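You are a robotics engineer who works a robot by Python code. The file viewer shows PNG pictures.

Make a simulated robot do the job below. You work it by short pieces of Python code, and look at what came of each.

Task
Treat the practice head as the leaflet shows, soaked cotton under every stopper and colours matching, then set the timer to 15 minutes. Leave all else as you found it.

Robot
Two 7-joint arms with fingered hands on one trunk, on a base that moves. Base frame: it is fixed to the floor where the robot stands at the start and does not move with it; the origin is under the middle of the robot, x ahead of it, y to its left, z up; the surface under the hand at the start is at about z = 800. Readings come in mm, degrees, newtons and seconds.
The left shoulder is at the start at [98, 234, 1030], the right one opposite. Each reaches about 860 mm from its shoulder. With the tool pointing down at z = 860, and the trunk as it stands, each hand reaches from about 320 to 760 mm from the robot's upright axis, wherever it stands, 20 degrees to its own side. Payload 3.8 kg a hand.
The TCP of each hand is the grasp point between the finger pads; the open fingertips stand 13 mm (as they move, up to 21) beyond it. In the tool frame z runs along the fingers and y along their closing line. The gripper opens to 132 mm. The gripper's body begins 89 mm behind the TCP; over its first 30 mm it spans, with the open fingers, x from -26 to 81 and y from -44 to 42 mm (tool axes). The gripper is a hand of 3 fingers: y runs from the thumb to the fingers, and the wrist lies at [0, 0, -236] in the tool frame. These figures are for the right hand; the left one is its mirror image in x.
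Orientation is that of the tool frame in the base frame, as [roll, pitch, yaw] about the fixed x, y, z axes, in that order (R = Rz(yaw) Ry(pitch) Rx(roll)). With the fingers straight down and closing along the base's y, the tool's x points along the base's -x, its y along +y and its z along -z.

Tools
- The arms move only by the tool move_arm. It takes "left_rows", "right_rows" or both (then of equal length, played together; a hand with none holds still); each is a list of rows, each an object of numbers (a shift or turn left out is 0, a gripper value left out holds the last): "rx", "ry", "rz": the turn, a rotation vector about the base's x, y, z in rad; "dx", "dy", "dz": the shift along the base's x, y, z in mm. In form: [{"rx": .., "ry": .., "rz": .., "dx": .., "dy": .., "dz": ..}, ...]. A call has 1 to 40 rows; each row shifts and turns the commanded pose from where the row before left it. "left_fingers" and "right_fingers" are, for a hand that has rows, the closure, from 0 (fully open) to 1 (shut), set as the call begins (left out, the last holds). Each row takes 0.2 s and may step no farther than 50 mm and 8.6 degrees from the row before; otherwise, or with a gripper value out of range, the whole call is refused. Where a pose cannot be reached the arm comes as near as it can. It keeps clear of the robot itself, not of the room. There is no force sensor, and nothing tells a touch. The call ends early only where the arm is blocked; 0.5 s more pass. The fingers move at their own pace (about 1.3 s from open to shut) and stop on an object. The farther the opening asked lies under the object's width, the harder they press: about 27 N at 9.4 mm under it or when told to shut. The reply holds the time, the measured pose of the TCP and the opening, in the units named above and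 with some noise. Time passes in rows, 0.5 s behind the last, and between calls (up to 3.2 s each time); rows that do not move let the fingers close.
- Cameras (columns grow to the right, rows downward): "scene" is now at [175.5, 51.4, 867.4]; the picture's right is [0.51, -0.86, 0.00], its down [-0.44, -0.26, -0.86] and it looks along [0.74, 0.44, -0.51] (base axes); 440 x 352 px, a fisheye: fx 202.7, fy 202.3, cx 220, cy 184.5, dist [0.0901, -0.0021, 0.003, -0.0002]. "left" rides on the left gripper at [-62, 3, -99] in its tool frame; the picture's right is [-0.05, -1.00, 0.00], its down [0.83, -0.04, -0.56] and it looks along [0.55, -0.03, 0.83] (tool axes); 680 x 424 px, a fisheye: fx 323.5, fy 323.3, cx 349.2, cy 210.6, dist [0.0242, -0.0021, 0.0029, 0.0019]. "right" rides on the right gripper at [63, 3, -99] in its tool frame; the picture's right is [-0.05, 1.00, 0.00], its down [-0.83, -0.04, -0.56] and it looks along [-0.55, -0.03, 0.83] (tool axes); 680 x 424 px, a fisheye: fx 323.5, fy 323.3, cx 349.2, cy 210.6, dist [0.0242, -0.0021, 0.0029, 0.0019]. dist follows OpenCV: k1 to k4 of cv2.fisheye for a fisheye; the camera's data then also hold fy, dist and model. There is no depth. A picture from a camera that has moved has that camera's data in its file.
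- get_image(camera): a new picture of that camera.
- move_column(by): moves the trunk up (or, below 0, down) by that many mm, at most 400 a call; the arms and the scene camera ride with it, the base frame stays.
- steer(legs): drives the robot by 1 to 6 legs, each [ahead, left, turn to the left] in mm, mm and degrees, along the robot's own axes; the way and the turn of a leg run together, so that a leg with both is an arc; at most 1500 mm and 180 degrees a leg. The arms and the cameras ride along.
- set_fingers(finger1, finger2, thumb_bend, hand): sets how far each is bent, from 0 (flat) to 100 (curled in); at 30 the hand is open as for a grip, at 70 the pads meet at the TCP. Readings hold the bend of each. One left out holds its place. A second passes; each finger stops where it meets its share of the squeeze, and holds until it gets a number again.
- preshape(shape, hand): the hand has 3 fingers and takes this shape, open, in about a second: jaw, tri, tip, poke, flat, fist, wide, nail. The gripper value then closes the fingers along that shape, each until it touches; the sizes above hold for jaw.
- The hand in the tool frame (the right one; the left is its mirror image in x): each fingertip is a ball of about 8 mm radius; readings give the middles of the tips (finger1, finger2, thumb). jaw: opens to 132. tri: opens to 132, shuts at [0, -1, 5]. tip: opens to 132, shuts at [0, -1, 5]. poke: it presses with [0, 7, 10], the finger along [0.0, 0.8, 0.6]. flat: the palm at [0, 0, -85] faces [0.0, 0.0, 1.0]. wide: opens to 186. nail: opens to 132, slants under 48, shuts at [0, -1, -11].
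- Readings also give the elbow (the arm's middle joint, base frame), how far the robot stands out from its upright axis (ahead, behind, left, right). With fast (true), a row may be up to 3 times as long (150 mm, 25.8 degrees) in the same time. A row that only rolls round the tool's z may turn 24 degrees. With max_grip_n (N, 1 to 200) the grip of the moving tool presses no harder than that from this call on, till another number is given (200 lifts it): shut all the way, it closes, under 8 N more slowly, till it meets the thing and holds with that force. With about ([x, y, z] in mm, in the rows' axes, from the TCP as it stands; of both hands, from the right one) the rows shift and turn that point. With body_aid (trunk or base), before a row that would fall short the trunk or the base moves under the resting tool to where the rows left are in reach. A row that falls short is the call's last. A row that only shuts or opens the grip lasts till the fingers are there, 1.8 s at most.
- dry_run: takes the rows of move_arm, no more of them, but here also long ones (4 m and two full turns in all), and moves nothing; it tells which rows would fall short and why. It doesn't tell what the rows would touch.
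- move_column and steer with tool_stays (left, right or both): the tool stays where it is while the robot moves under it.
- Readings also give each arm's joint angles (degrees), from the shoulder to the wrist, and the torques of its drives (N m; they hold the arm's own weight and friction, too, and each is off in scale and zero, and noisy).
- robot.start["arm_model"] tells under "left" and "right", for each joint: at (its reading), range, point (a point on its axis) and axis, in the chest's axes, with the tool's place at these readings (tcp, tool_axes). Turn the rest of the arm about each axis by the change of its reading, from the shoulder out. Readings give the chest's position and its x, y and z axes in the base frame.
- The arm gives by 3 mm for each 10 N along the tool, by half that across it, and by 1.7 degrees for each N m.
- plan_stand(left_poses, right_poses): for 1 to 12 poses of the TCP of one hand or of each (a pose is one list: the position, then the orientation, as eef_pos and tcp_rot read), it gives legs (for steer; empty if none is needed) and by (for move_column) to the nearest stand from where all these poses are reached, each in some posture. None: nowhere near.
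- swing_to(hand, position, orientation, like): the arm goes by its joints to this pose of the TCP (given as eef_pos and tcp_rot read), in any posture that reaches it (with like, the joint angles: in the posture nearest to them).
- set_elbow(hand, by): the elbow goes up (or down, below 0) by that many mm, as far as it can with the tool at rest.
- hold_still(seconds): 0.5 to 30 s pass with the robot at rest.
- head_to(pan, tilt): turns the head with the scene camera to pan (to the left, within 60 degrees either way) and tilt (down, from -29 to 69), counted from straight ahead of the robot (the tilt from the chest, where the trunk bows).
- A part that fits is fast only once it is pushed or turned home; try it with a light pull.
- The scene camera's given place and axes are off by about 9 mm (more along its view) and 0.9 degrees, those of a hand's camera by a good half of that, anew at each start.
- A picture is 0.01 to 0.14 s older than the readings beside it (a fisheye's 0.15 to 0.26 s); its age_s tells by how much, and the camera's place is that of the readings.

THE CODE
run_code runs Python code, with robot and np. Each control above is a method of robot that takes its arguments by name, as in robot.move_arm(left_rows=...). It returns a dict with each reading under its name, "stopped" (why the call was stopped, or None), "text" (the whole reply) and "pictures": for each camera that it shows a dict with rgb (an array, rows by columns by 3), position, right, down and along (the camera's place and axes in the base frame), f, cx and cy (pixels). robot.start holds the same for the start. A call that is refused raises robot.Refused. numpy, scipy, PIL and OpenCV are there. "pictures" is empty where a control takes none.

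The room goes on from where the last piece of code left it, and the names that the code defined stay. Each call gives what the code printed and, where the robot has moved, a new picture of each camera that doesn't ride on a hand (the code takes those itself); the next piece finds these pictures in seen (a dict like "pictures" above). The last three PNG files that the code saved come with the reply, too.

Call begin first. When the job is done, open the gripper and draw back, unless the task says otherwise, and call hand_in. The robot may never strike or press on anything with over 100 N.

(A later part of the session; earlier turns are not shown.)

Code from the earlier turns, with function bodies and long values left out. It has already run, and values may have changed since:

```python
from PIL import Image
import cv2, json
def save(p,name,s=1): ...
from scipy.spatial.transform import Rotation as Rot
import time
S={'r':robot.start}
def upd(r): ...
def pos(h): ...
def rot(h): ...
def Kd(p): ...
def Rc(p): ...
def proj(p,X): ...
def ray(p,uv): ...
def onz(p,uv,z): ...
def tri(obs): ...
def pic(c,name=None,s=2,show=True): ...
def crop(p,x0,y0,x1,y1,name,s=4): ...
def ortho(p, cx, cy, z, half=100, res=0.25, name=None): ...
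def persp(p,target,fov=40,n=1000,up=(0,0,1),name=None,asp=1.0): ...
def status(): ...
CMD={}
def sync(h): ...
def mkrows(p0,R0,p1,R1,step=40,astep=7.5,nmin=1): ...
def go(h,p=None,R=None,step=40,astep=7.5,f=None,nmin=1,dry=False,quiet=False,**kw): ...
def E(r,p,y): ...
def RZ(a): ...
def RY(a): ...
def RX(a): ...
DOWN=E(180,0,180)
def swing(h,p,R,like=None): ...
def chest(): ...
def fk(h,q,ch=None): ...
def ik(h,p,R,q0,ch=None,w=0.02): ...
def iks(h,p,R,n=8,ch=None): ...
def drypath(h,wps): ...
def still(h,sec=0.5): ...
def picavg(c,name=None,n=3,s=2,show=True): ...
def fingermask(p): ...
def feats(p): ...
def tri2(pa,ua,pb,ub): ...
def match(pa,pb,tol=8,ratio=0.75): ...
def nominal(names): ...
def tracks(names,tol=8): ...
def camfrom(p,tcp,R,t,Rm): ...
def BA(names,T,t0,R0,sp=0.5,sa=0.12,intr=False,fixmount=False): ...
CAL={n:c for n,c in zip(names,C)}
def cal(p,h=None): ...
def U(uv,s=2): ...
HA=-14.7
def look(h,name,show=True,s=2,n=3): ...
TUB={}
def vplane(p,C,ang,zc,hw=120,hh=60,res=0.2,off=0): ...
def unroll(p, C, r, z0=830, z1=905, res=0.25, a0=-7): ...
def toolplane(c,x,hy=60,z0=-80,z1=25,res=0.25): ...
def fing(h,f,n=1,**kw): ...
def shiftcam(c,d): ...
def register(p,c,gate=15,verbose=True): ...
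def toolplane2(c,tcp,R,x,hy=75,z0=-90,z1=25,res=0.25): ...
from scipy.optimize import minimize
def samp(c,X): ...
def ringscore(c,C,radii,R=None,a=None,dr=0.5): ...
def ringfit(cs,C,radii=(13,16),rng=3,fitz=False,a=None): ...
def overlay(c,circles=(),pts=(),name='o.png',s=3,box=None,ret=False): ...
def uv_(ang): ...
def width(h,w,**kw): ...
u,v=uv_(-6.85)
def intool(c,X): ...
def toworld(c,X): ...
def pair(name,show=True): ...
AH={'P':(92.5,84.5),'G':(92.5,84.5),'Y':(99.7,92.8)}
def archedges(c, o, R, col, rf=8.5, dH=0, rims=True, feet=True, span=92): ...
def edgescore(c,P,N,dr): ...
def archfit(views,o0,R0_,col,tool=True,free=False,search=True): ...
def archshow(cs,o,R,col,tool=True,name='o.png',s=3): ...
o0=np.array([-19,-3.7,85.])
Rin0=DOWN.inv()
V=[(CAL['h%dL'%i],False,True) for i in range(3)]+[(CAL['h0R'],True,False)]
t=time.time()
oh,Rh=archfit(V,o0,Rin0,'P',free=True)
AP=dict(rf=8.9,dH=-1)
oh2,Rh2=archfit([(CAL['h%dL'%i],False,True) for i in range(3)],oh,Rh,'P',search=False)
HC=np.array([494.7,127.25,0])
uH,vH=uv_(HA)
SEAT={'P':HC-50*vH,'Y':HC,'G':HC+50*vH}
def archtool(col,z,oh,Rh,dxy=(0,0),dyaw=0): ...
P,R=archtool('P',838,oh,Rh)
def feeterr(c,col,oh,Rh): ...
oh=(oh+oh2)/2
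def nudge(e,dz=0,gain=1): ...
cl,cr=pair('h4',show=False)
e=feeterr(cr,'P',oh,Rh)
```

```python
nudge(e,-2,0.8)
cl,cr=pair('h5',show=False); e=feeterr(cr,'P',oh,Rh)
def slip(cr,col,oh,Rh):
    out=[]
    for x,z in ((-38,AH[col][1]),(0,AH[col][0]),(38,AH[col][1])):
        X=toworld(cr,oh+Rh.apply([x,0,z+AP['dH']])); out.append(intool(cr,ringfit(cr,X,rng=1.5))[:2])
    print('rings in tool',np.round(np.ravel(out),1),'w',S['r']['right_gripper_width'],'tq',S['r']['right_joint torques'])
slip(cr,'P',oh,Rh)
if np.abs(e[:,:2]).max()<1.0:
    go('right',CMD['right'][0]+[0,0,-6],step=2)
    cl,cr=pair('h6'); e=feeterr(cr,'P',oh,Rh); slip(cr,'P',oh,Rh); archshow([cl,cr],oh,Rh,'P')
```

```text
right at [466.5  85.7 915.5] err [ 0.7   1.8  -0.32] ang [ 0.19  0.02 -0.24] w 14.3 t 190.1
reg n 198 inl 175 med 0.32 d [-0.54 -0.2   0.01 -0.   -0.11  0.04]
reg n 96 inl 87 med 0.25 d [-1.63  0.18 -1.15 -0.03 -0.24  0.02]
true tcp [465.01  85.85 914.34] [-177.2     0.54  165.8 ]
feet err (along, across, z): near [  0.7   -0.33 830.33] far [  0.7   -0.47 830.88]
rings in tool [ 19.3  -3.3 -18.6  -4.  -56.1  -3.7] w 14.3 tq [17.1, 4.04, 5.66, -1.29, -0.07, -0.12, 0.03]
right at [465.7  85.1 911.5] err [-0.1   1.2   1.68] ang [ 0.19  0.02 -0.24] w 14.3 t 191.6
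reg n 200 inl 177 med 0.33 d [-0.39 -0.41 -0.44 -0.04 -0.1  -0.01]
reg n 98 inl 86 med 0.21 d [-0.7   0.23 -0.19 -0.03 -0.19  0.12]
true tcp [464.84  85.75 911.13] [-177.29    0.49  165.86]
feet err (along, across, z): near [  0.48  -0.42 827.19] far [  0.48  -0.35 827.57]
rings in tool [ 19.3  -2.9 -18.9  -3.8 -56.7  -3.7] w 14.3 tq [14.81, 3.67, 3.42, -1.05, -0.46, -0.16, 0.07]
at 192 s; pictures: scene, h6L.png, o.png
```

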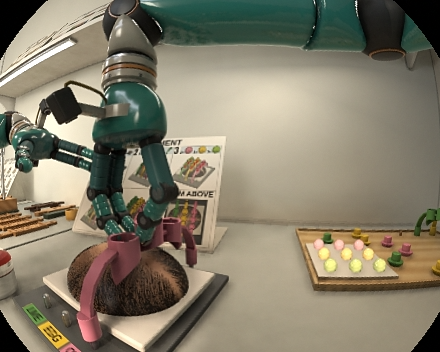

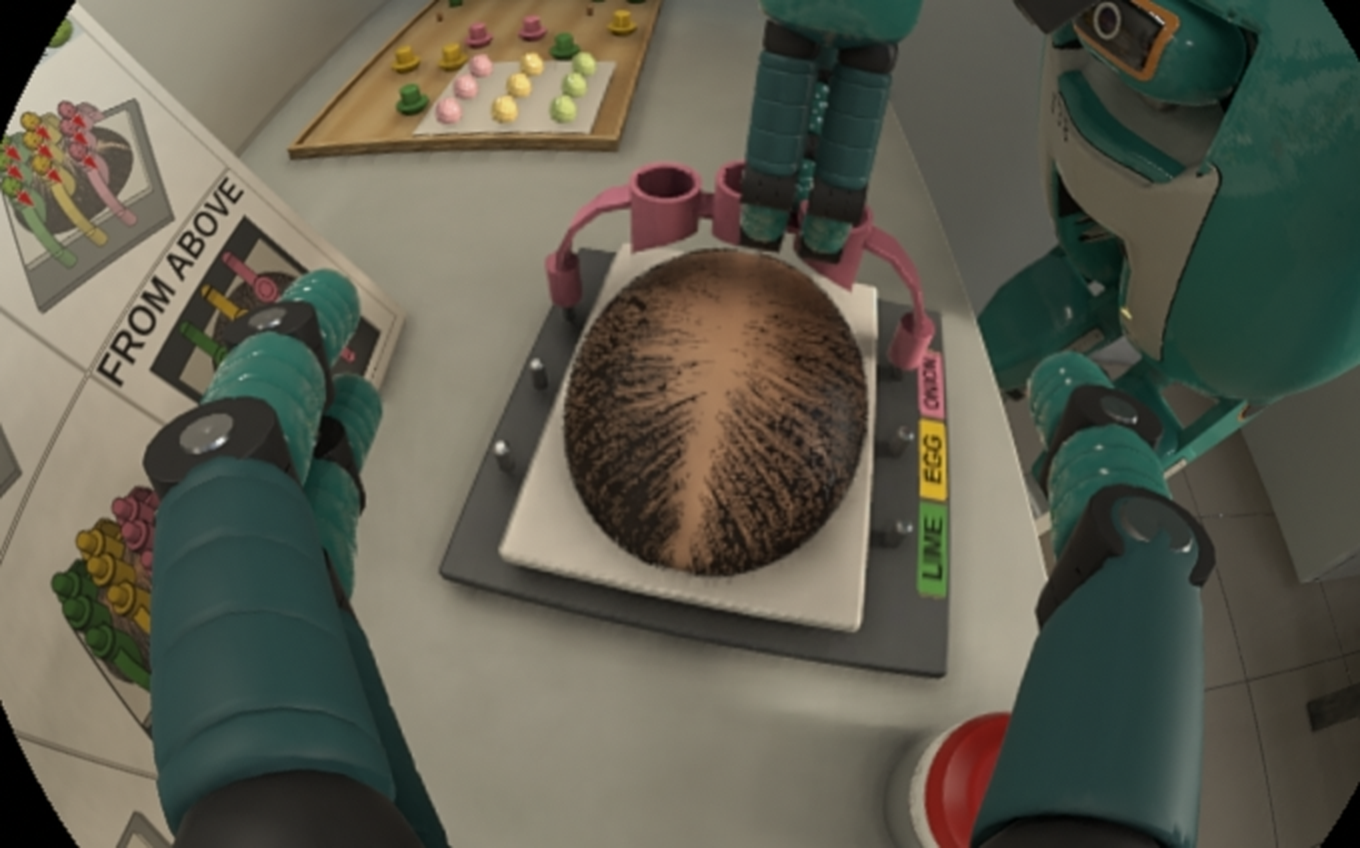

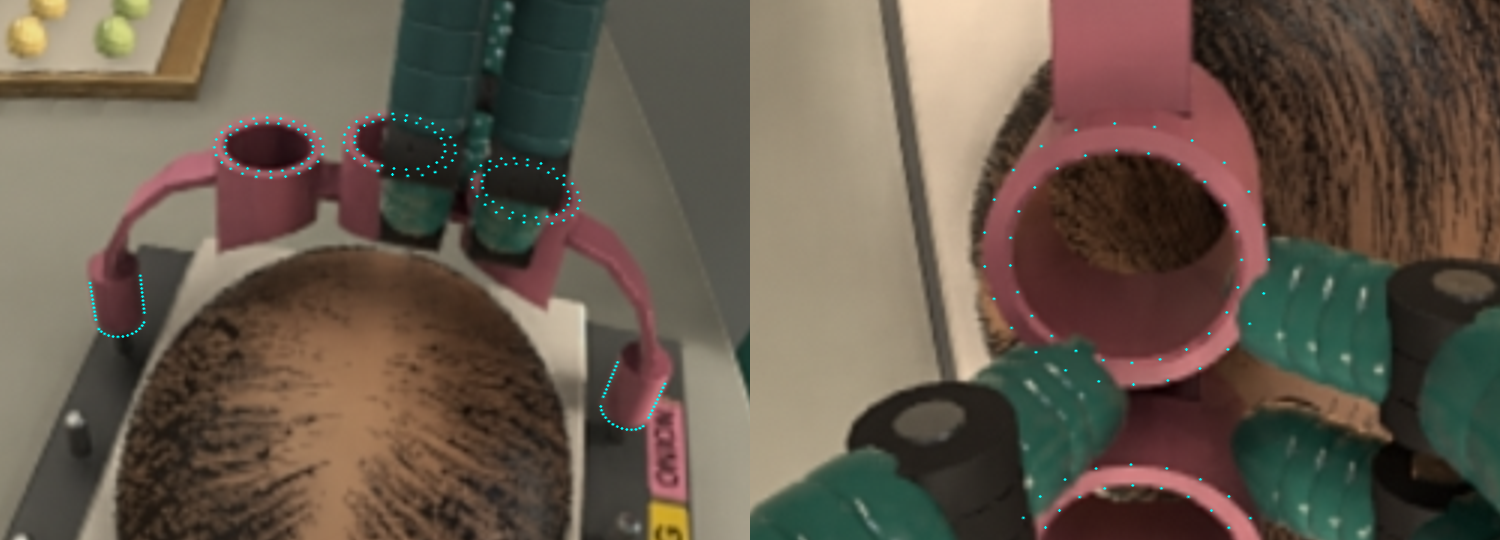

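```python
def wrenchF(h,tq,tq0):
    q=S['r'][h+'_joint angles']; x,R,_=fk(h,q); J=[]
    for i in range(7):
        q2=np.array(q,float);q2[i]+=0.1; J.append((fk(h,q2)[0]-x)/1000/np.radians(0.1))
    return np.linalg.lstsq(np.array(J),-(np.array(tq)-tq0),rcond=None)[0]
tq0=np.array([17.1, 4.04, 5.66, -1.29, -0.07, -0.12, 0.03])
print(wrenchF('right',S['r']['right_joint torques'],tq0))
go('right',CMD['right'][0]+[0,0,-3],step=1)
cl,cr=pair('h7',show=False); e=feeterr(cr,'P',oh,Rh); slip(cr,'P',oh,Rh); archshow([cl,cr],oh,Rh,'P')
print(wrenchF('right',S['r']['right_joint torques'],tq0))
```

```text
[-1.09  0.51  6.23]
right at [466.1  85.  906.2] err [ 0.3   1.1  -0.62] ang [ 0.19  0.02 -0.24] w 14.2 t 193.2
reg n 200 inl 173 med 0.32 d [-0.54 -0.63 -0.48 -0.02 -0.12  0.03]
reg n 82 inl 72 med 0.26 d [-0.05 -0.28 -0.64  0.01 -0.1   0.1 ]
true tcp [465.64  84.78 905.89] [-177.22    0.4   165.85]
feet err (along, across, z): near [  1.38  -1.25 822.06] far [  1.38  -1.21 822.17]
rings in tool [ 19.2  -3.3 -18.4  -4.2 -55.1  -3.8] w 14.2 tq [17.32, 4.58, 5.53, -1.13, -0.13, -0.22, 0.07]
[-0.21  1.12 -0.76]
at 194 s; pictures: scene, o.png
```

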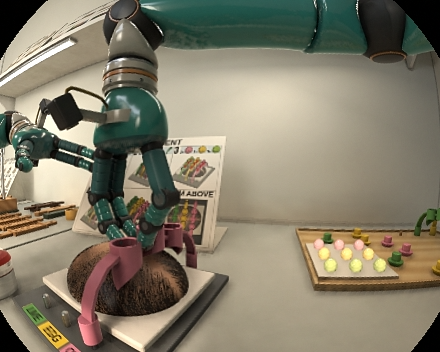

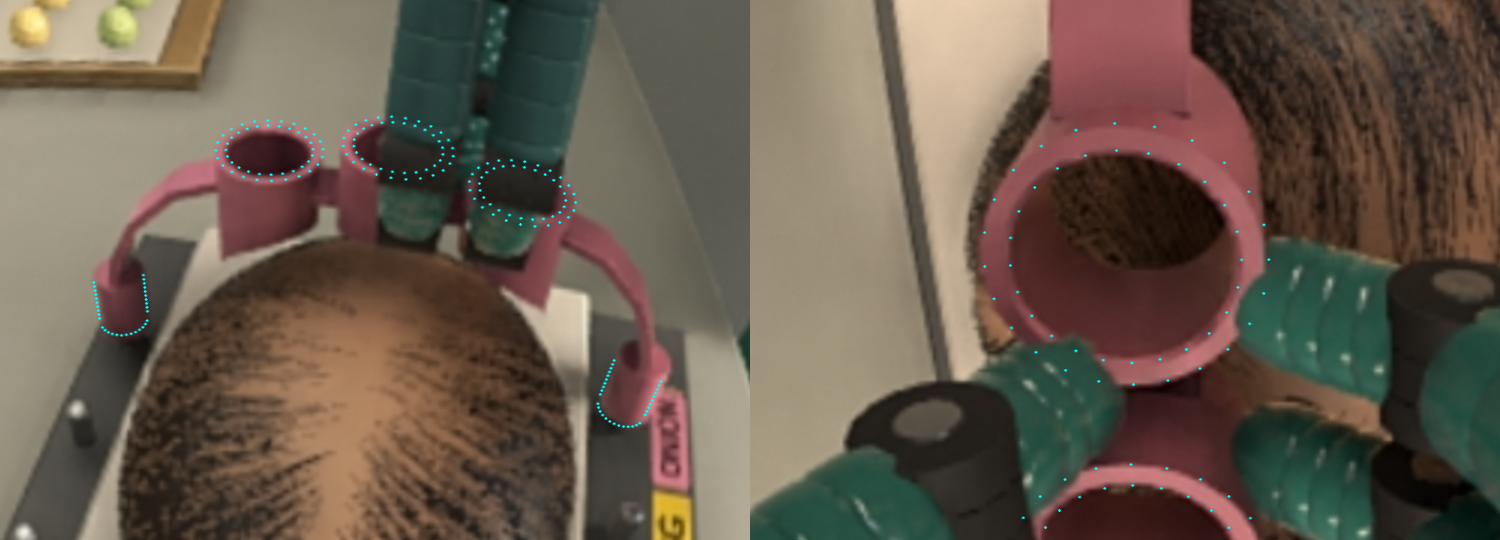

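```python
def force(h,tq0,n=2):
    T_=[]
    for i in range(n): still(h); T_.append(S['r'][h+'_joint torques'])
    return wrenchF(h,np.mean(T_,0),tq0)
go('right',CMD['right'][0]-0.8*uH+0.8*vH+[0,0,-3],step=1.5); print(force('right',tq0))
for i in range(7):
    go('right',CMD['right'][0]+[0,0,-2],step=1); F=force('right',tq0); print(F)
    if F[2]>9: break
cl,cr=pair('h8',show=True); e=feeterr(cr,'P',oh,Rh); slip(cr,'P',oh,Rh); archshow([cl,cr],oh,Rh,'P')
```

```text
right at [465.   85.5 904.1] err [-0.23  0.63  0.28] ang [ 0.19  0.02 -0.24] w 14.2 t 194.5
[ 0.11  1.03 -1.04]
right at [465.9  84.1 902.1] err [ 0.67 -0.77  0.28] ang [ 0.19  0.02 -0.24] w 14.2 t 196.2
[-0.39  0.76 -0.59]
right at [465.4  84.8 899.7] err [ 0.17 -0.07 -0.12] ang [ 0.19  0.02 -0.24] w 14.2 t 198.0
[-0.39  0.59 -0.23]
right at [465.8  86.  898. ] err [0.57 1.13 0.18] ang [ 0.19  0.02 -0.24] w 14.3 t 199.6
[ 0.01  0.79 -0.34]
right at [464.8  86.2 896.3] err [-0.43  1.33  0.48] ang [ 0.19  0.02 -0.14] w 14.3 t 201.5
[-2.13  1.03  1.42]
right at [464.8  86.2 896.2] err [-0.43  1.33  2.38] ang [ 0.19  0.02 -0.14] w 13.6 t 203.0
[-2.32  1.21  6.45]
right at [464.7  86.1 896.1] err [-0.53  1.23  4.28] ang [ 0.29 -0.01 -0.14] w 13.7 t 204.5
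[-2.27  1.39  7.99]
right at [464.8  86.1 895.8] err [-0.43  1.23  5.98] ang [ 0.14 -0.18 -0.14] w 13.8 t 206.0
[-2.24  1.04 12.05]
reg n 199 inl 177 med 0.32 d [-0.67 -0.4  -0.1  -0.01  0.01  0.01]
reg n 87 inl 82 med 0.21 d [-1.64  1.79  0.74 -0.12  0.04 -0.25]
true tcp [463.5   87.78 896.94] [-177.18    0.42  165.56]
feet err (along, across, z): near [ -1.44   1.43 813.09] far [ -1.45   0.54 813.25]
rings in tool [ 19.3  -3.1 -18.8  -3.9 -56.6  -3.8] w 13.8 tq [12.58, 3.72, 1.51, -0.81, -0.74, -0.16, 0.05]
at 208 s; pictures: scene, h8L.png, o.png
```

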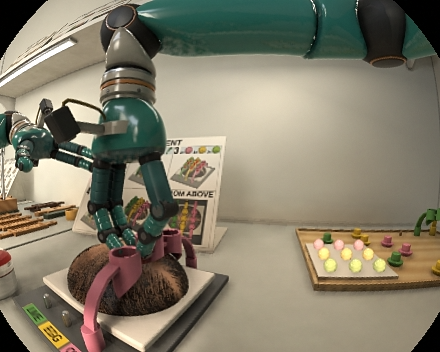

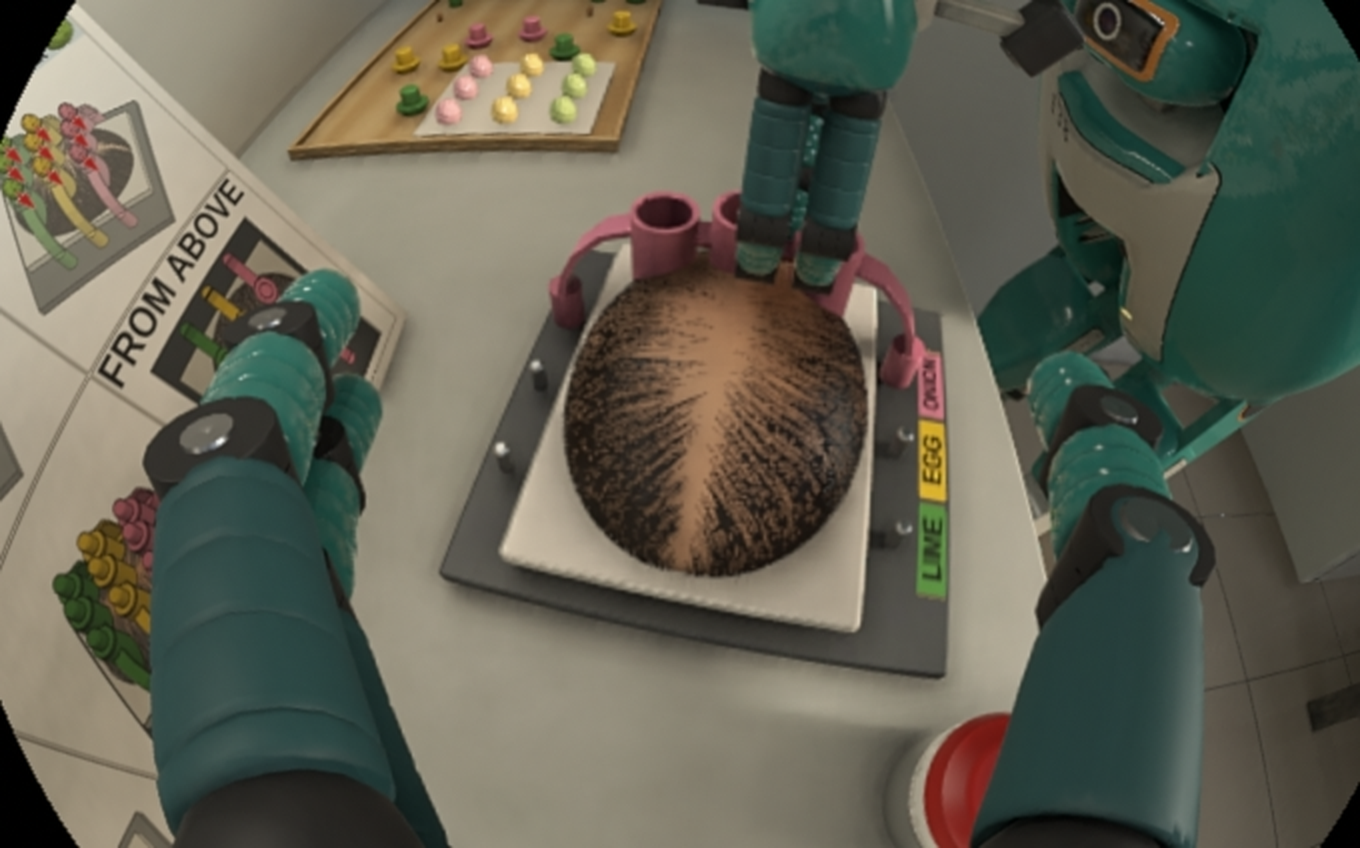

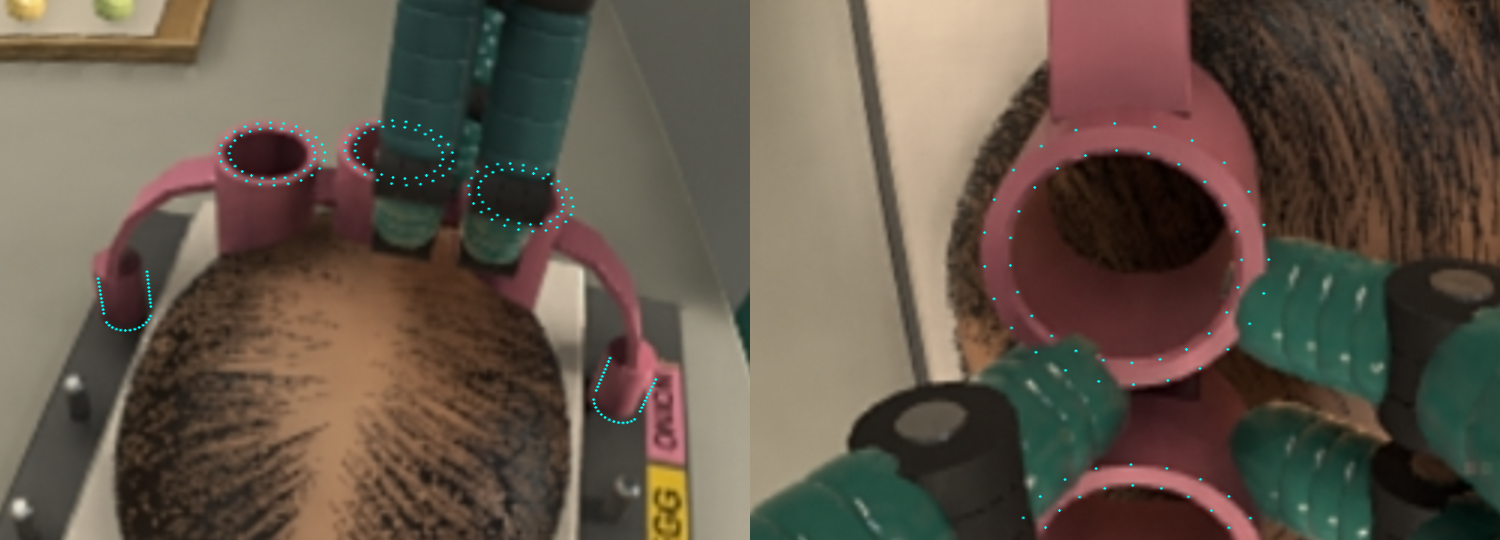

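```python
go('right',CMD['right'][0]+[0,0,6],step=2); print(force('right',tq0))
go('right',CMD['right'][0]+[0,0,1.5],step=1); print(force('right',tq0))
go('right',CMD['right'][0]+[0,0,1],step=1); print(force('right',tq0))
```

```text
right at [464.8  86.4 896.3] err [-0.43  1.53  0.48] ang [ 0.29 -0.01 -0.14] w 13.7 t 208.6
[-2.41  1.    2.38]
right at [464.9  86.2 897.7] err [-0.33  1.33  0.38] ang [ 0.29 -0.01 -0.14] w 14.1 t 210.4
[-0.39  0.87 -0.44]
right at [464.8  86.3 897.7] err [-0.43  1.43 -0.62] ang [ 0.29 -0.01 -0.14] w 14.2 t 211.6
[-0.12  0.55 -0.35]
at 213 s; pictures: scene
```

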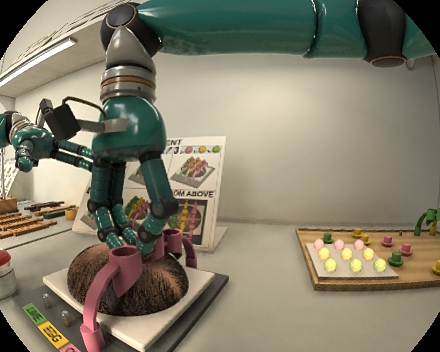

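```python
go('right',CMD['right'][0]+[0,0,3],step=1); print(force('right',tq0))
cl,cr=pair('h9',show=False); e=feeterr(cr,'P',oh,Rh); slip(cr,'P',oh,Rh); archshow([cl,cr],oh,Rh,'P')
ims=[np.array(Image.fromarray(CAL[n]['rgb'][y:y+60,x:x+60]).resize((480,480),Image.BICUBIC)) for (x,y) in ((255,120),(425,150)) for n in ('h7L','h8L','h9L')]
Image.fromarray(np.concatenate([np.concatenate(ims[:3],1),np.concatenate(ims[3:],1)],0)).save('a.png')
```

```text
right at [464.7  86.  900.3] err [-0.53  1.13 -1.02] ang [ 0.29 -0.01 -0.14] w 14.2 t 213.3
[ 1.02  0.76 -0.71]
reg n 205 inl 177 med 0.32 d [-0.54 -0.39 -0.37  0.05 -0.16  0.  ]
reg n 82 inl 77 med 0.29 d [-1.46  2.57  0.74 -0.22 -0.12 -0.32]
true tcp [463.32  87.59 900.96] [-177.07    0.45  165.53]
feet err (along, across, z): near [ -1.51   1.08 817.07] far [ -1.52   0.07 817.35]
rings in tool [ 19.3  -3.5 -18.3  -4.2 -55.6  -3.9] w 14.2 tq [16.88, 4.28, 5.46, -1.18, -0.1, -0.16, 0.09]
at 215 s; pictures: scene, o.png, a.png
```

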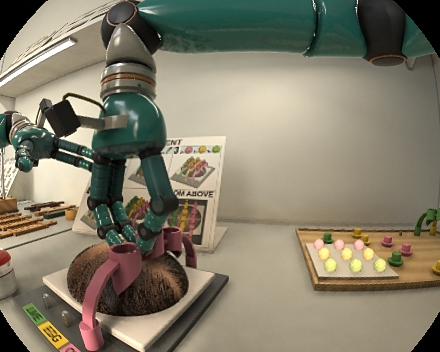

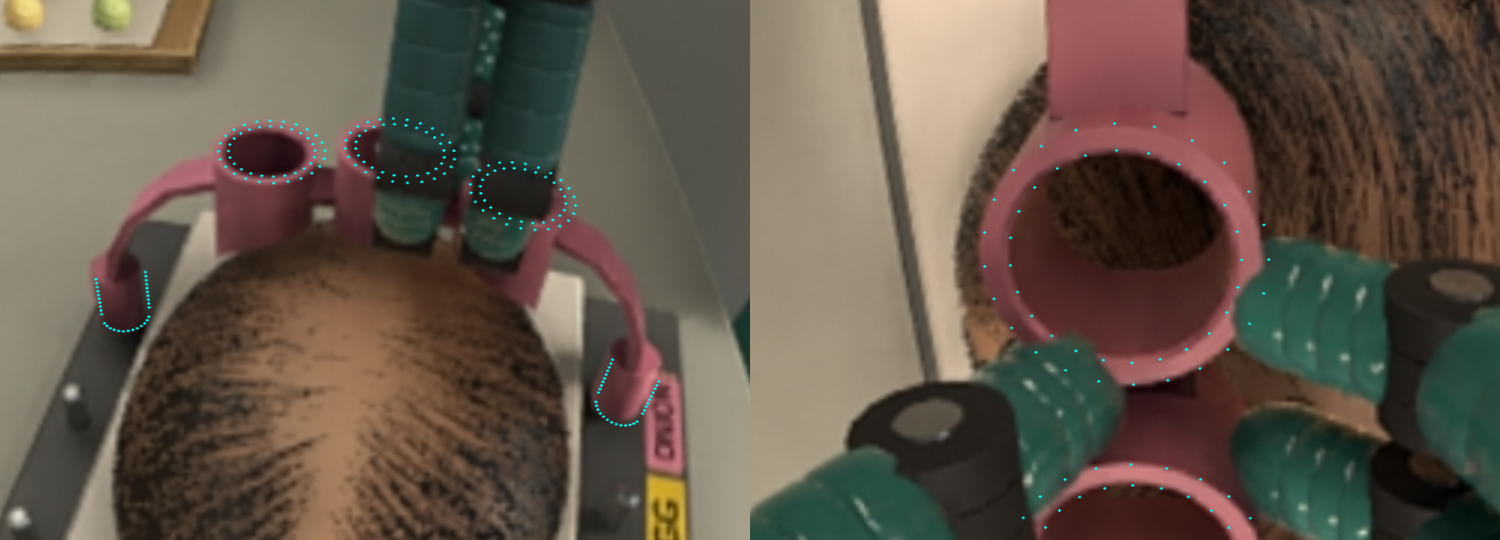

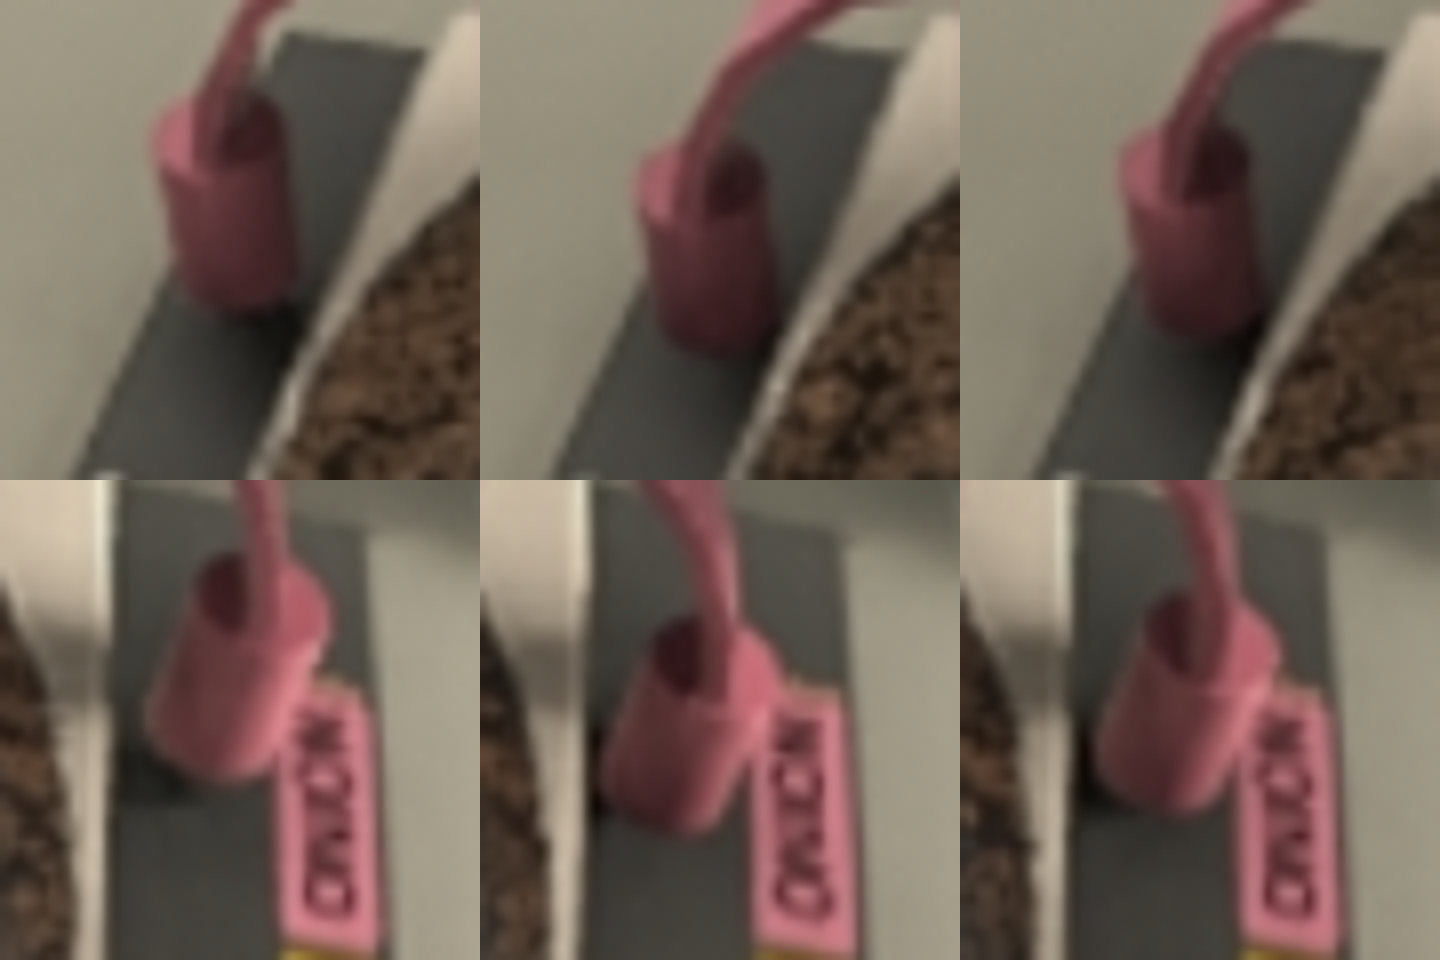

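```python
go('right',CMD['right'][0]+[0,0,-5.5],step=2); print(force('right',tq0))
fing('right',1,max_grip_n=27)
for i in range(4):
    go('right',CMD['right'][0]+[0,0,-2.5],step=1.3); F=force('right',tq0); print(F)
    if F[2]>21: break
cl,cr=pair('h10',show=False); e=feeterr(cr,'P',oh,Rh); slip(cr,'P',oh,Rh); archshow([cl,cr],oh,Rh,'P')
go('right',[*CMD['right'][0][:2],897],step=2); print(force('right',tq0))
go('right',CMD['right'][0]+[0,0,3],step=1); print(force('right',tq0))
```

```text
right at [464.4  87.3 897.1] err [-0.83  2.43  1.28] ang [ 0.29 -0.01 -0.14] w 14.4 t 215.9
[-2.16  1.65  2.31]
w 13.6 tips [[11.7, 15.6, 4.5], [-11.3, 14.8, 5.1], [-0.1, -12.2, 2.8]] bend [66.0, 66.0, 67.0] 
right at [464.4  87.4 896.9] err [-0.83  2.53  3.58] ang [ 0.29 -0.01 -0.14] w 13.7 t 218.1
[-2.2   0.59  6.41]
right at [464.5  87.5 896.6] err [-0.73  2.63  5.78] ang [ 0.34 -0.22 -0.04] w 14.5 t 219.8
[-0.51  1.65 12.25]
right at [464.5  87.2 895.2] err [-0.73  2.33  6.88] ang [ 0.29 -0.01 -0.04] w 14.6 t 221.4
[-2.89 -0.16 15.85]
right at [464.6  87.6 895.1] err [-0.63  2.73  9.28] ang [ 0.29 -0.01 -0.04] w 14.7 t 222.9
[-2.2  -1.25 19.94]
reg n 212 inl 192 med 0.32 d [-0.03 -0.53 -0.3  -0.06 -0.07  0.06]
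reg n 80 inl 75 med 0.3 d [-0.59  0.77  0.73 -0.11 -0.03 -0.3 ]
true tcp [463.93  88.22 896.54] [-177.22    0.42  165.54]
feet err (along, across, z): near [ -1.13   2.06 812.68] far [ -1.13   1.08 812.86]
rings in tool [ 19.1  -3.  -19.3  -3.5 -57.1  -3.5] w 14.7 tq [9.45, 2.2, -0.3, -0.6, -0.94, 0.46, 0.1]
right at [464.7  86.7 897.7] err [-0.53  1.83  0.7 ] ang [ 0.38 -0.03 -0.24] w 14.3 t 225.9
[-2.23  2.62 -1.01]
right at [465.1  86.  900.1] err [-0.13  1.13  0.1 ] ang [ 0.38 -0.03 -0.24] w 14.2 t 227.9
[-0.43  1.8  -0.82]
at 229 s; pictures: scene, o.png
```

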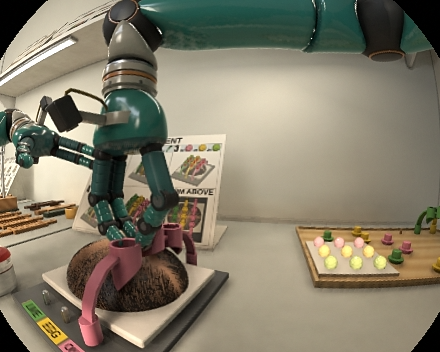

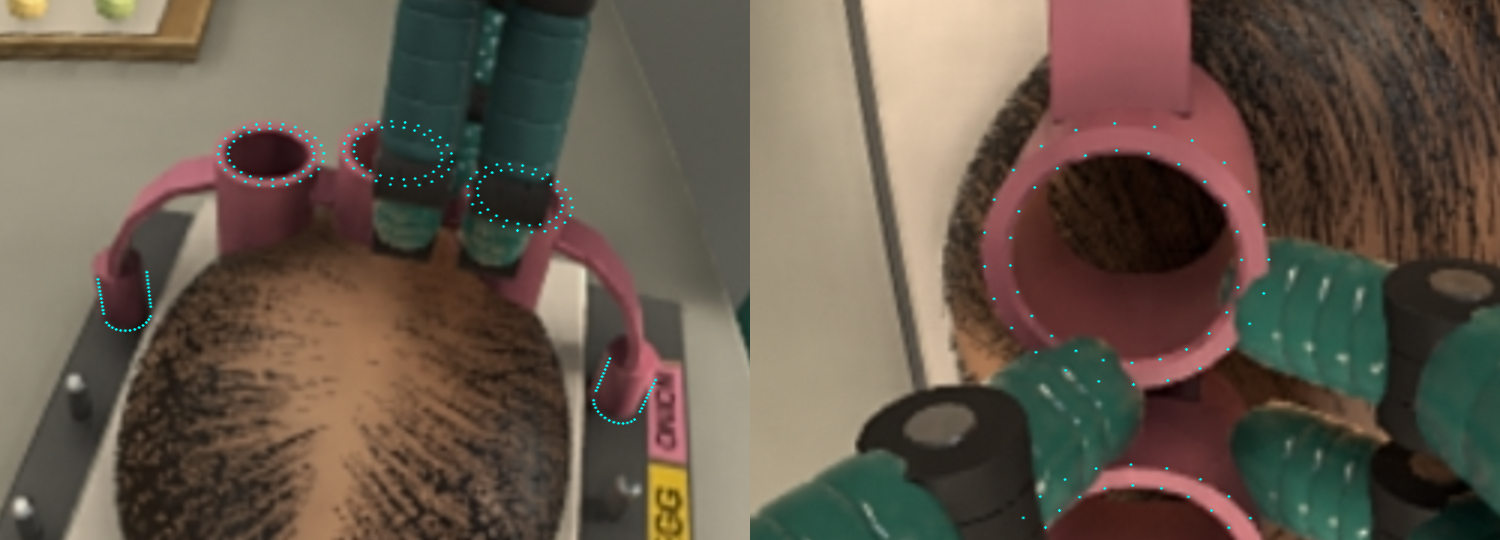

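```python
go('right',[*CMD['right'][0][:2],895.5],step=2); print(force('right',tq0))
width('right',30,max_grip_n=15)
go('right',CMD['right'][0]+[0,0,30],step=10)
go('right',CMD['right'][0]+[20,20,45],RZ(HA)*DOWN,step=20,f=0.3)
cl,cr=pair('h11',show=True); save(cr,'r.png',2)
op,Rp=archfit([(cl,True,True),(cr,True,False)],SEAT['P']+[0,0,812],RZ(HA),'P',tool=False,search=False); print(op,op-SEAT['P'],Rp.as_euler('xyz',degrees=True))
archshow([cl,cr],op,Rp,'P',tool=False); status()
```

```text
right at [465.3  86.8 896.7] err [0.07 1.93 1.2 ] ang [ 0.29 -0.01 -0.24] w 14.2 t 230.0
[-1.6   1.76  1.14]
w 29.7 tips [[12.0, 23.1, 5.5], [-11.9, 22.7, 5.5], [0.2, -24.8, 3.6]] bend [61.0, 61.0, 61.0] 
right at [465.4  86.4 926.5] err [0.17 1.53 1.  ] ang [ 0.29 -0.01 -0.24] w 30.0 t 233.2
right at [485.  106.4 971.2] err [-0.23  1.53  0.7 ] ang [-0.07  0.12  0.1 ] w 90.5 t 234.2
reg n 181 inl 156 med 0.32 d [-0.78 -0.46 -0.15  0.01 -0.1   0.06]
reg n 159 inl 150 med 0.26 d [-0.6   0.12 -0.68  0.07 -0.12  0.06]
true tcp [484.73 106.22 970.87] [179.87  -0.01 165.45]
fit [ 0.57 -0.49 -0.21  0.01  0.24 -0.09] -2375.9
[482.25  78.5  811.79] [  0.24  -0.38 811.79] [  0.01   0.24 -14.79]
left [519.6, 239.9, 985.7] [-179.7, 68.2, 85.7] w 131.8 jaw q [60.9, 64.5, -8.9, 79.2, -46.4, 98.8, -161.3]
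right [485.0, 106.4, 971.7] [-180.0, -0.1, 165.4] w 91.9 jaw q [131.0, 23.9, -76.1, 80.6, 105.7, -92.1, 18.3]
clock 234.7 stopped None base [62.5, -73.7, 8.2] trunk [-386.0, 95.0]
at 235 s; pictures: scene, h11L.png, r.png, o.png
```

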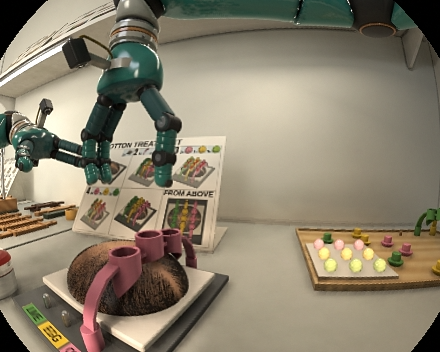

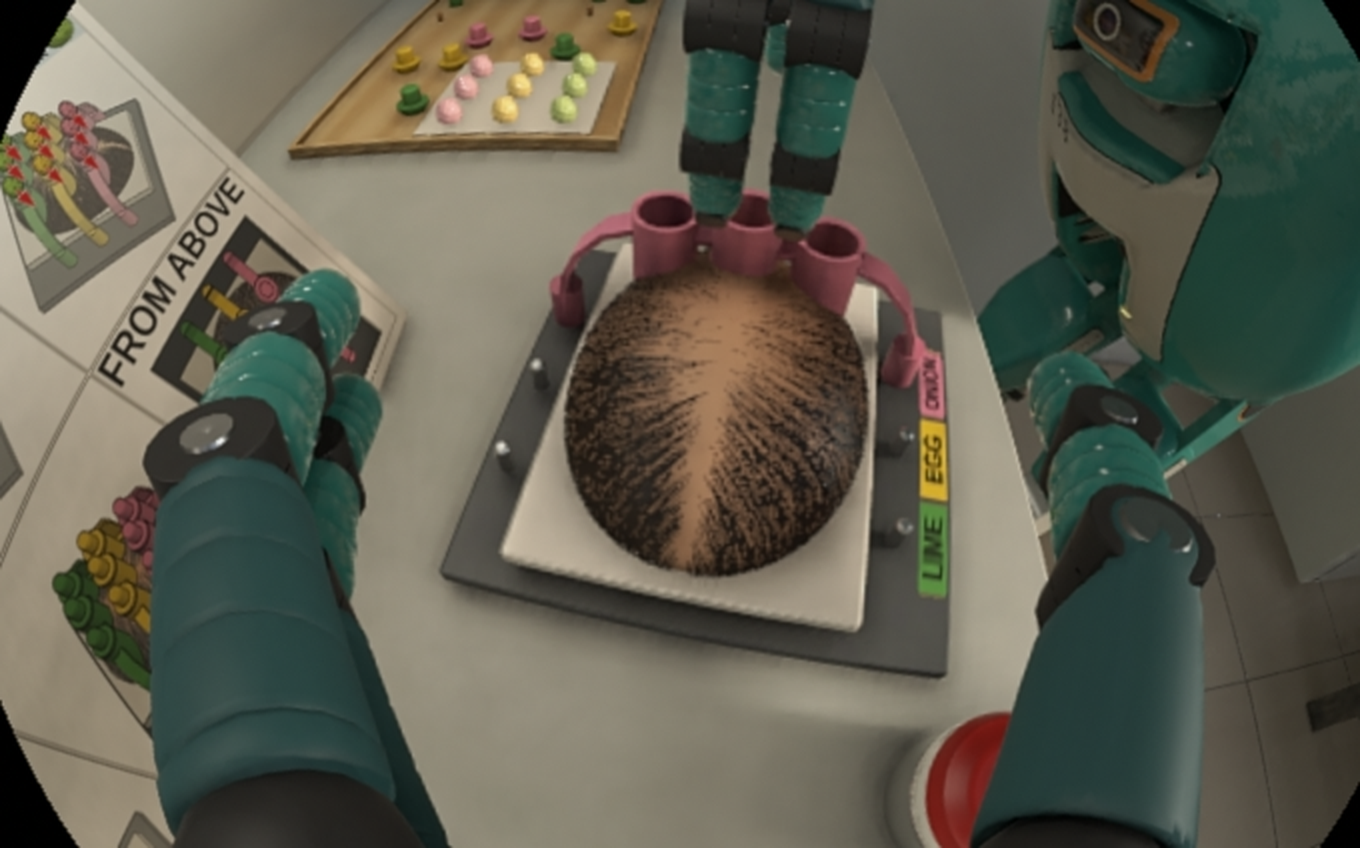

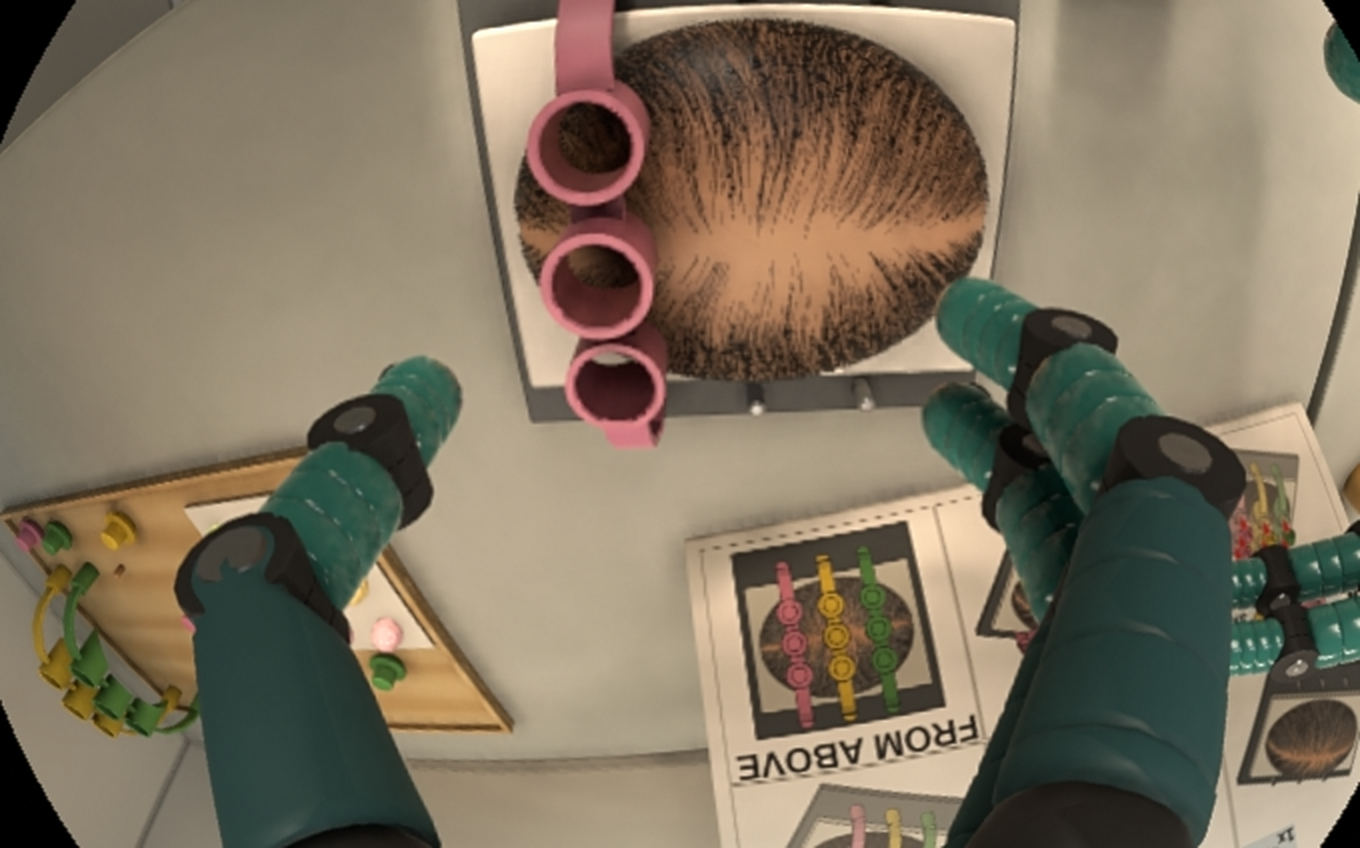

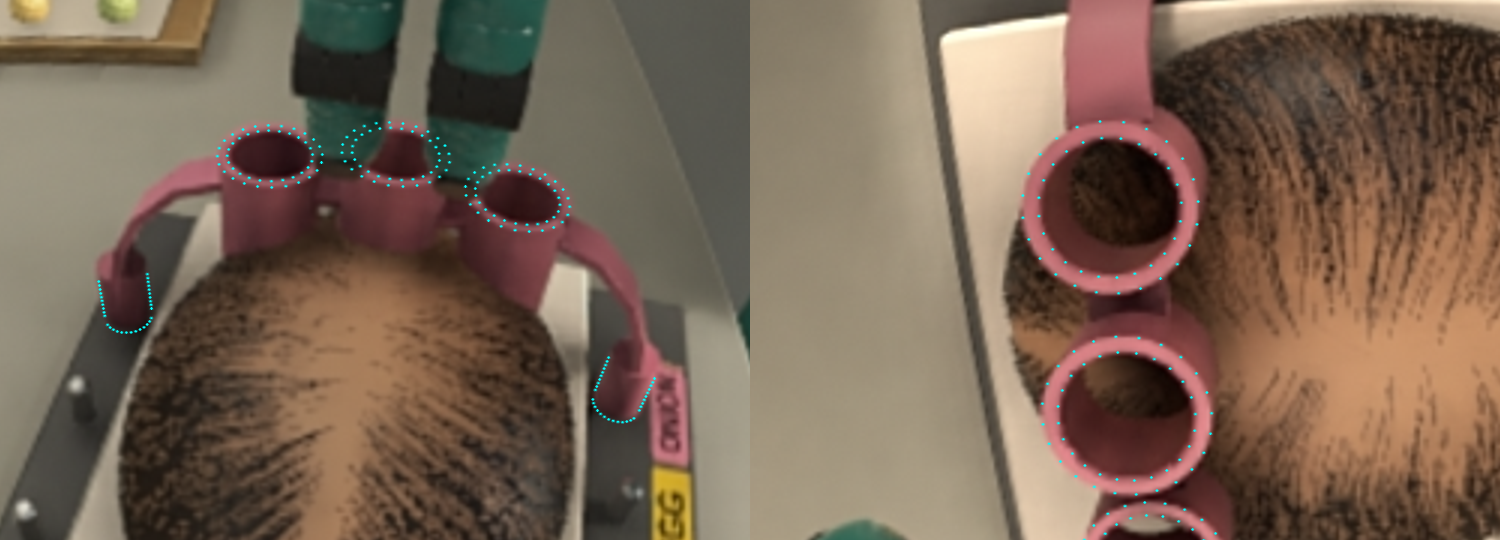

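```python
CMD['right'][0]=CMD['right'][0]+[0,1.4,-0.2]
go('right',[540,-100,1010],RZ(-10)*DOWN)
go('left',[530,330,975],step=30)
col='G'
G=(TUB[col+'0']+TUB[col+'1'])/2+3.6*v; G[2]=TUB[col+'0'][2]+0.3
go('right',G+[0,0,90],RZ(-6.75)*DOWN,f=1-32/132); print(S['r']['right_elbow'],S['r']['stands out'])
go('right',G+[0,0,30],step=20)
c=look('right','x',show=False)
D=np.mean([ringfit(c,TUB[col+k])-TUB[col+k] for k in '01'],0); print(D, c['tcp']-G)
go('right',G+D,step=10)
c=look('right','x'); D=np.mean([ringfit(c,TUB[col+k])-TUB[col+k] for k in '01'],0)
print('off',c['tcp']-G-D,S['r']['right_fingertips'],S['r']['right_elbow'],S['r']['stands out'])
```

```text
right at [ 540.1  -98.2 1010.4] err [0.1 1.8 0.4] ang [ 0.18 -0.13  0.  ] w 91.9 t 236.4
left at [530.8 329.3 974.8] err [ 0.8 -0.7 -0.2] ang [-0.3   0.06  0.41] w 131.8 t 237.6
right at [ 656.4 -505.1  980.3] err [ 0.97 -1.84  1.15] ang [0.32 0.16 0.15] w 31.3 t 240.3
[364.0, -550.2, 1160.0] [617.0, 280.0, 599.0, 586.0]
right at [ 654.9 -503.4  918.7] err [-0.53 -0.14 -0.45] ang [-0.09  0.11 -0.05] w 31.3 t 241.3
[-0.25  0.49  0.  ] [-0.64 -0.27 29.88]
right at [ 655.4 -503.9  889.6] err [ 0.22 -1.13  0.45] ang [-0.08  0.21 -0.05] w 31.3 t 242.9
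off [-0.32 -0.71  1.29] [[11.8, 23.0, 5.2], [-12.5, 23.1, 5.2], [0.7, -25.3, 4.6]] [362.7, -558.2, 1140.3] [617.0, 280.0, 599.0, 591.0]
at 243 s; pictures: scene, x.png
```

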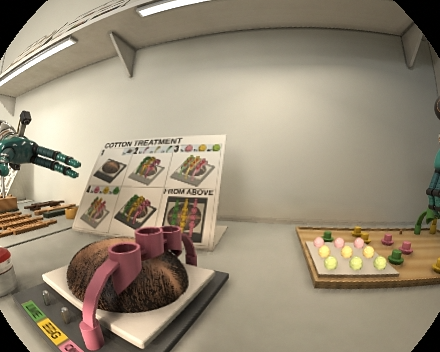

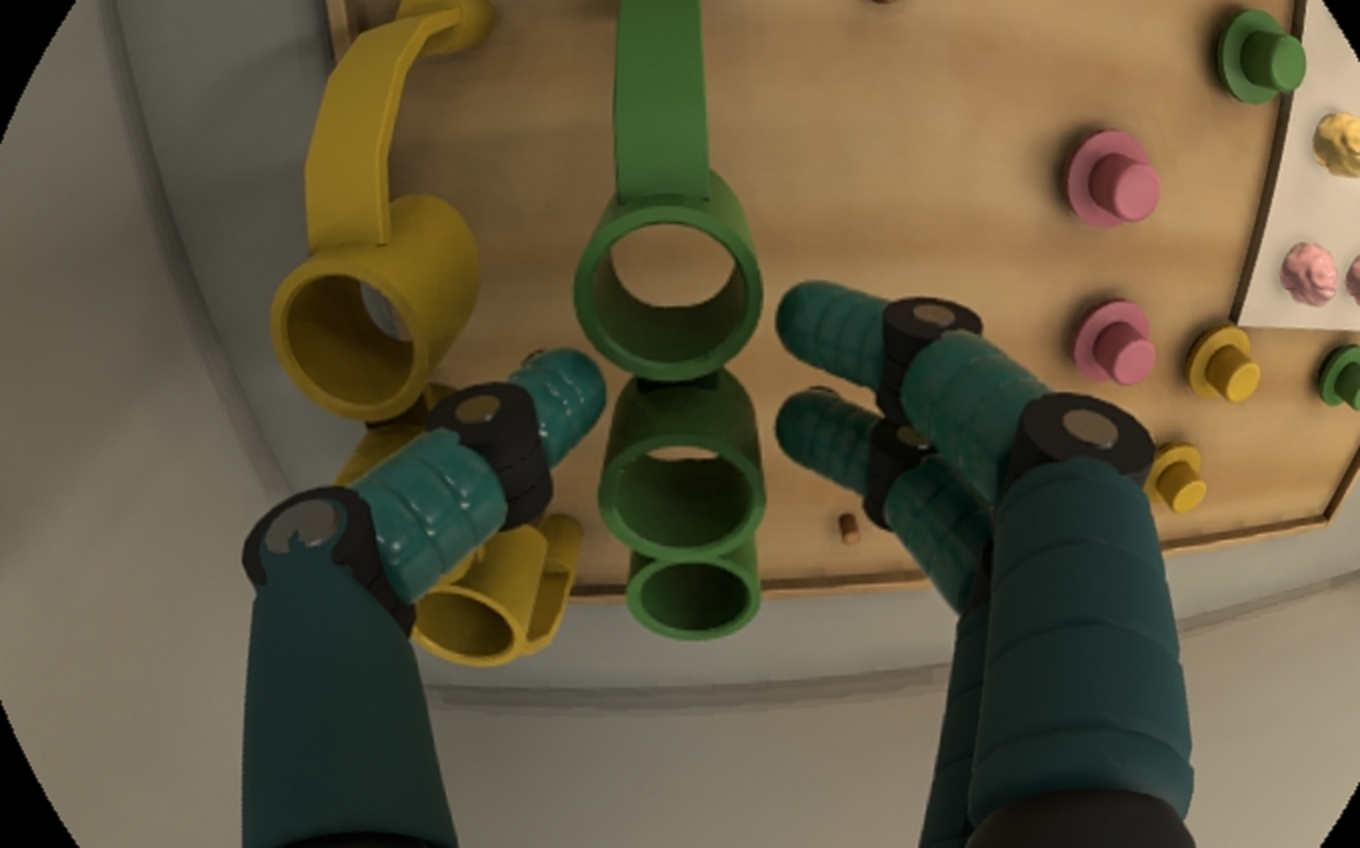

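```python
go('right',CMD['right'][0]+[0,0,-1])
fing('right',1,max_grip_n=5); fing('right',1,max_grip_n=15); still('right')
go('right',CMD['right'][0]+[0,0,20],step=5)
go('right',CMD['right'][0]+[0,0,95],step=20)
c=look('right','x',show=True); slip(c,'G',oh,Rh)
go('right',[560,-200,1020],RZ(-10)*DOWN,step=30)
go('right',[490,140,1010],RZ(-14.7)*DOWN,step=30)
pair('g0')
go('right',[490,140,1005],RZ(30)*DOWN); pair('g1',show=False)
go('right',[490,130,1005],RZ(-60)*DOWN); pair('g2',show=False)
V=[(CAL['g%dL'%i],False,True) for i in range(3)]+[(CAL['g0R'],True,False)]
oh,Rh=archfit(V,o0,Rin0,'G'); print(oh)
archshow([v_[0] for v_ in V],oh,Rh,'G')
```

```text
right at [ 654.4 -504.2  888.2] err [-0.78 -1.43  0.05] ang [-0.09  0.11 -0.05] w 31.3 t 243.9
w 15.2 tips [[12.1, 16.6, 6.7], [-12.3, 16.3, 5.5], [-0.1, -18.0, 3.1]] bend [65.0, 65.0, 65.0] 
w 15.0 tips [[12.3, 14.7, 5.4], [-11.4, 15.7, 5.0], [0.5, -15.5, 3.9]] bend [66.0, 66.0, 65.0] 
right at [ 654.1 -503.5  907.9] err [-1.08 -0.73 -0.25] ang [-0.09  0.11  0.05] w 14.9 t 247.6
right at [ 655.2 -501.4 1003.1] err [ 0.02  1.37 -0.05] ang [ 0.01  0.1  -0.05] w 14.9 t 248.9
rings in tool [ 18.9  -5.8 -18.9  -5.8 -55.8  -5. ] w 14.9 tq [11.59, 3.77, 4.97, -0.67, -0.13, -0.1, 0.13]
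right at [ 557.2 -198.7 1020.8] err [-2.8  1.3  0.8] ang [ 0.47 -0.19 -0.1 ] w 15.2 t 252.2
right at [ 489.6  141.3 1008.5] err [-0.4  1.3 -1.5] ang [-0.12 -0.07  0.1 ] w 13.3 t 255.1
reg n 151 inl 114 med 0.38 d [-0.18  0.19  0.36  0.08 -0.12 -0.01]
reg n 147 inl 141 med 0.28 d [-0.37 -0.27 -1.53  0.07 -0.28  0.07]
true tcp [ 490.25  139.85 1008.18] [179.77   0.36 165.52]
right at [ 490.2  137.2 1004.5] err [ 0.2 -2.8 -0.5] ang [0.31 0.06 0.  ] w 13.3 t 257.1
reg n 145 inl 111 med 0.37 d [-0.47 -0.09  0.46  0.15 -0.15 -0.05]
reg n 145 inl 127 med 0.2 d [-1.35  0.74  0.32  0.09 -0.07  0.11]
true tcp [ 489.11  138.69 1005.28] [ 179.81    0.09 -150.01]
right at [ 489.2  129.4 1006.3] err [-0.8 -0.6  1.3] ang [ 0.09  0.05 -0.2 ] w 13.3 t 260.4
reg n 150 inl 119 med 0.36 d [ 0.33  0.12  0.36  0.05 -0.08 -0.13]
reg n 118 inl 106 med 0.25 d [-0.65 -0.18 -0.23  0.07 -0.09 -0.06]
true tcp [ 489.16  129.03 1006.09] [179.8   -0.14 119.91]
fit [ 0.04 -1.91  1.5   2.52  3.97 -0.11] -2196.8
[-13.09  -1.87  86.21]
at 261 s; pictures: scene, x.png, g0L.png, o.png
```

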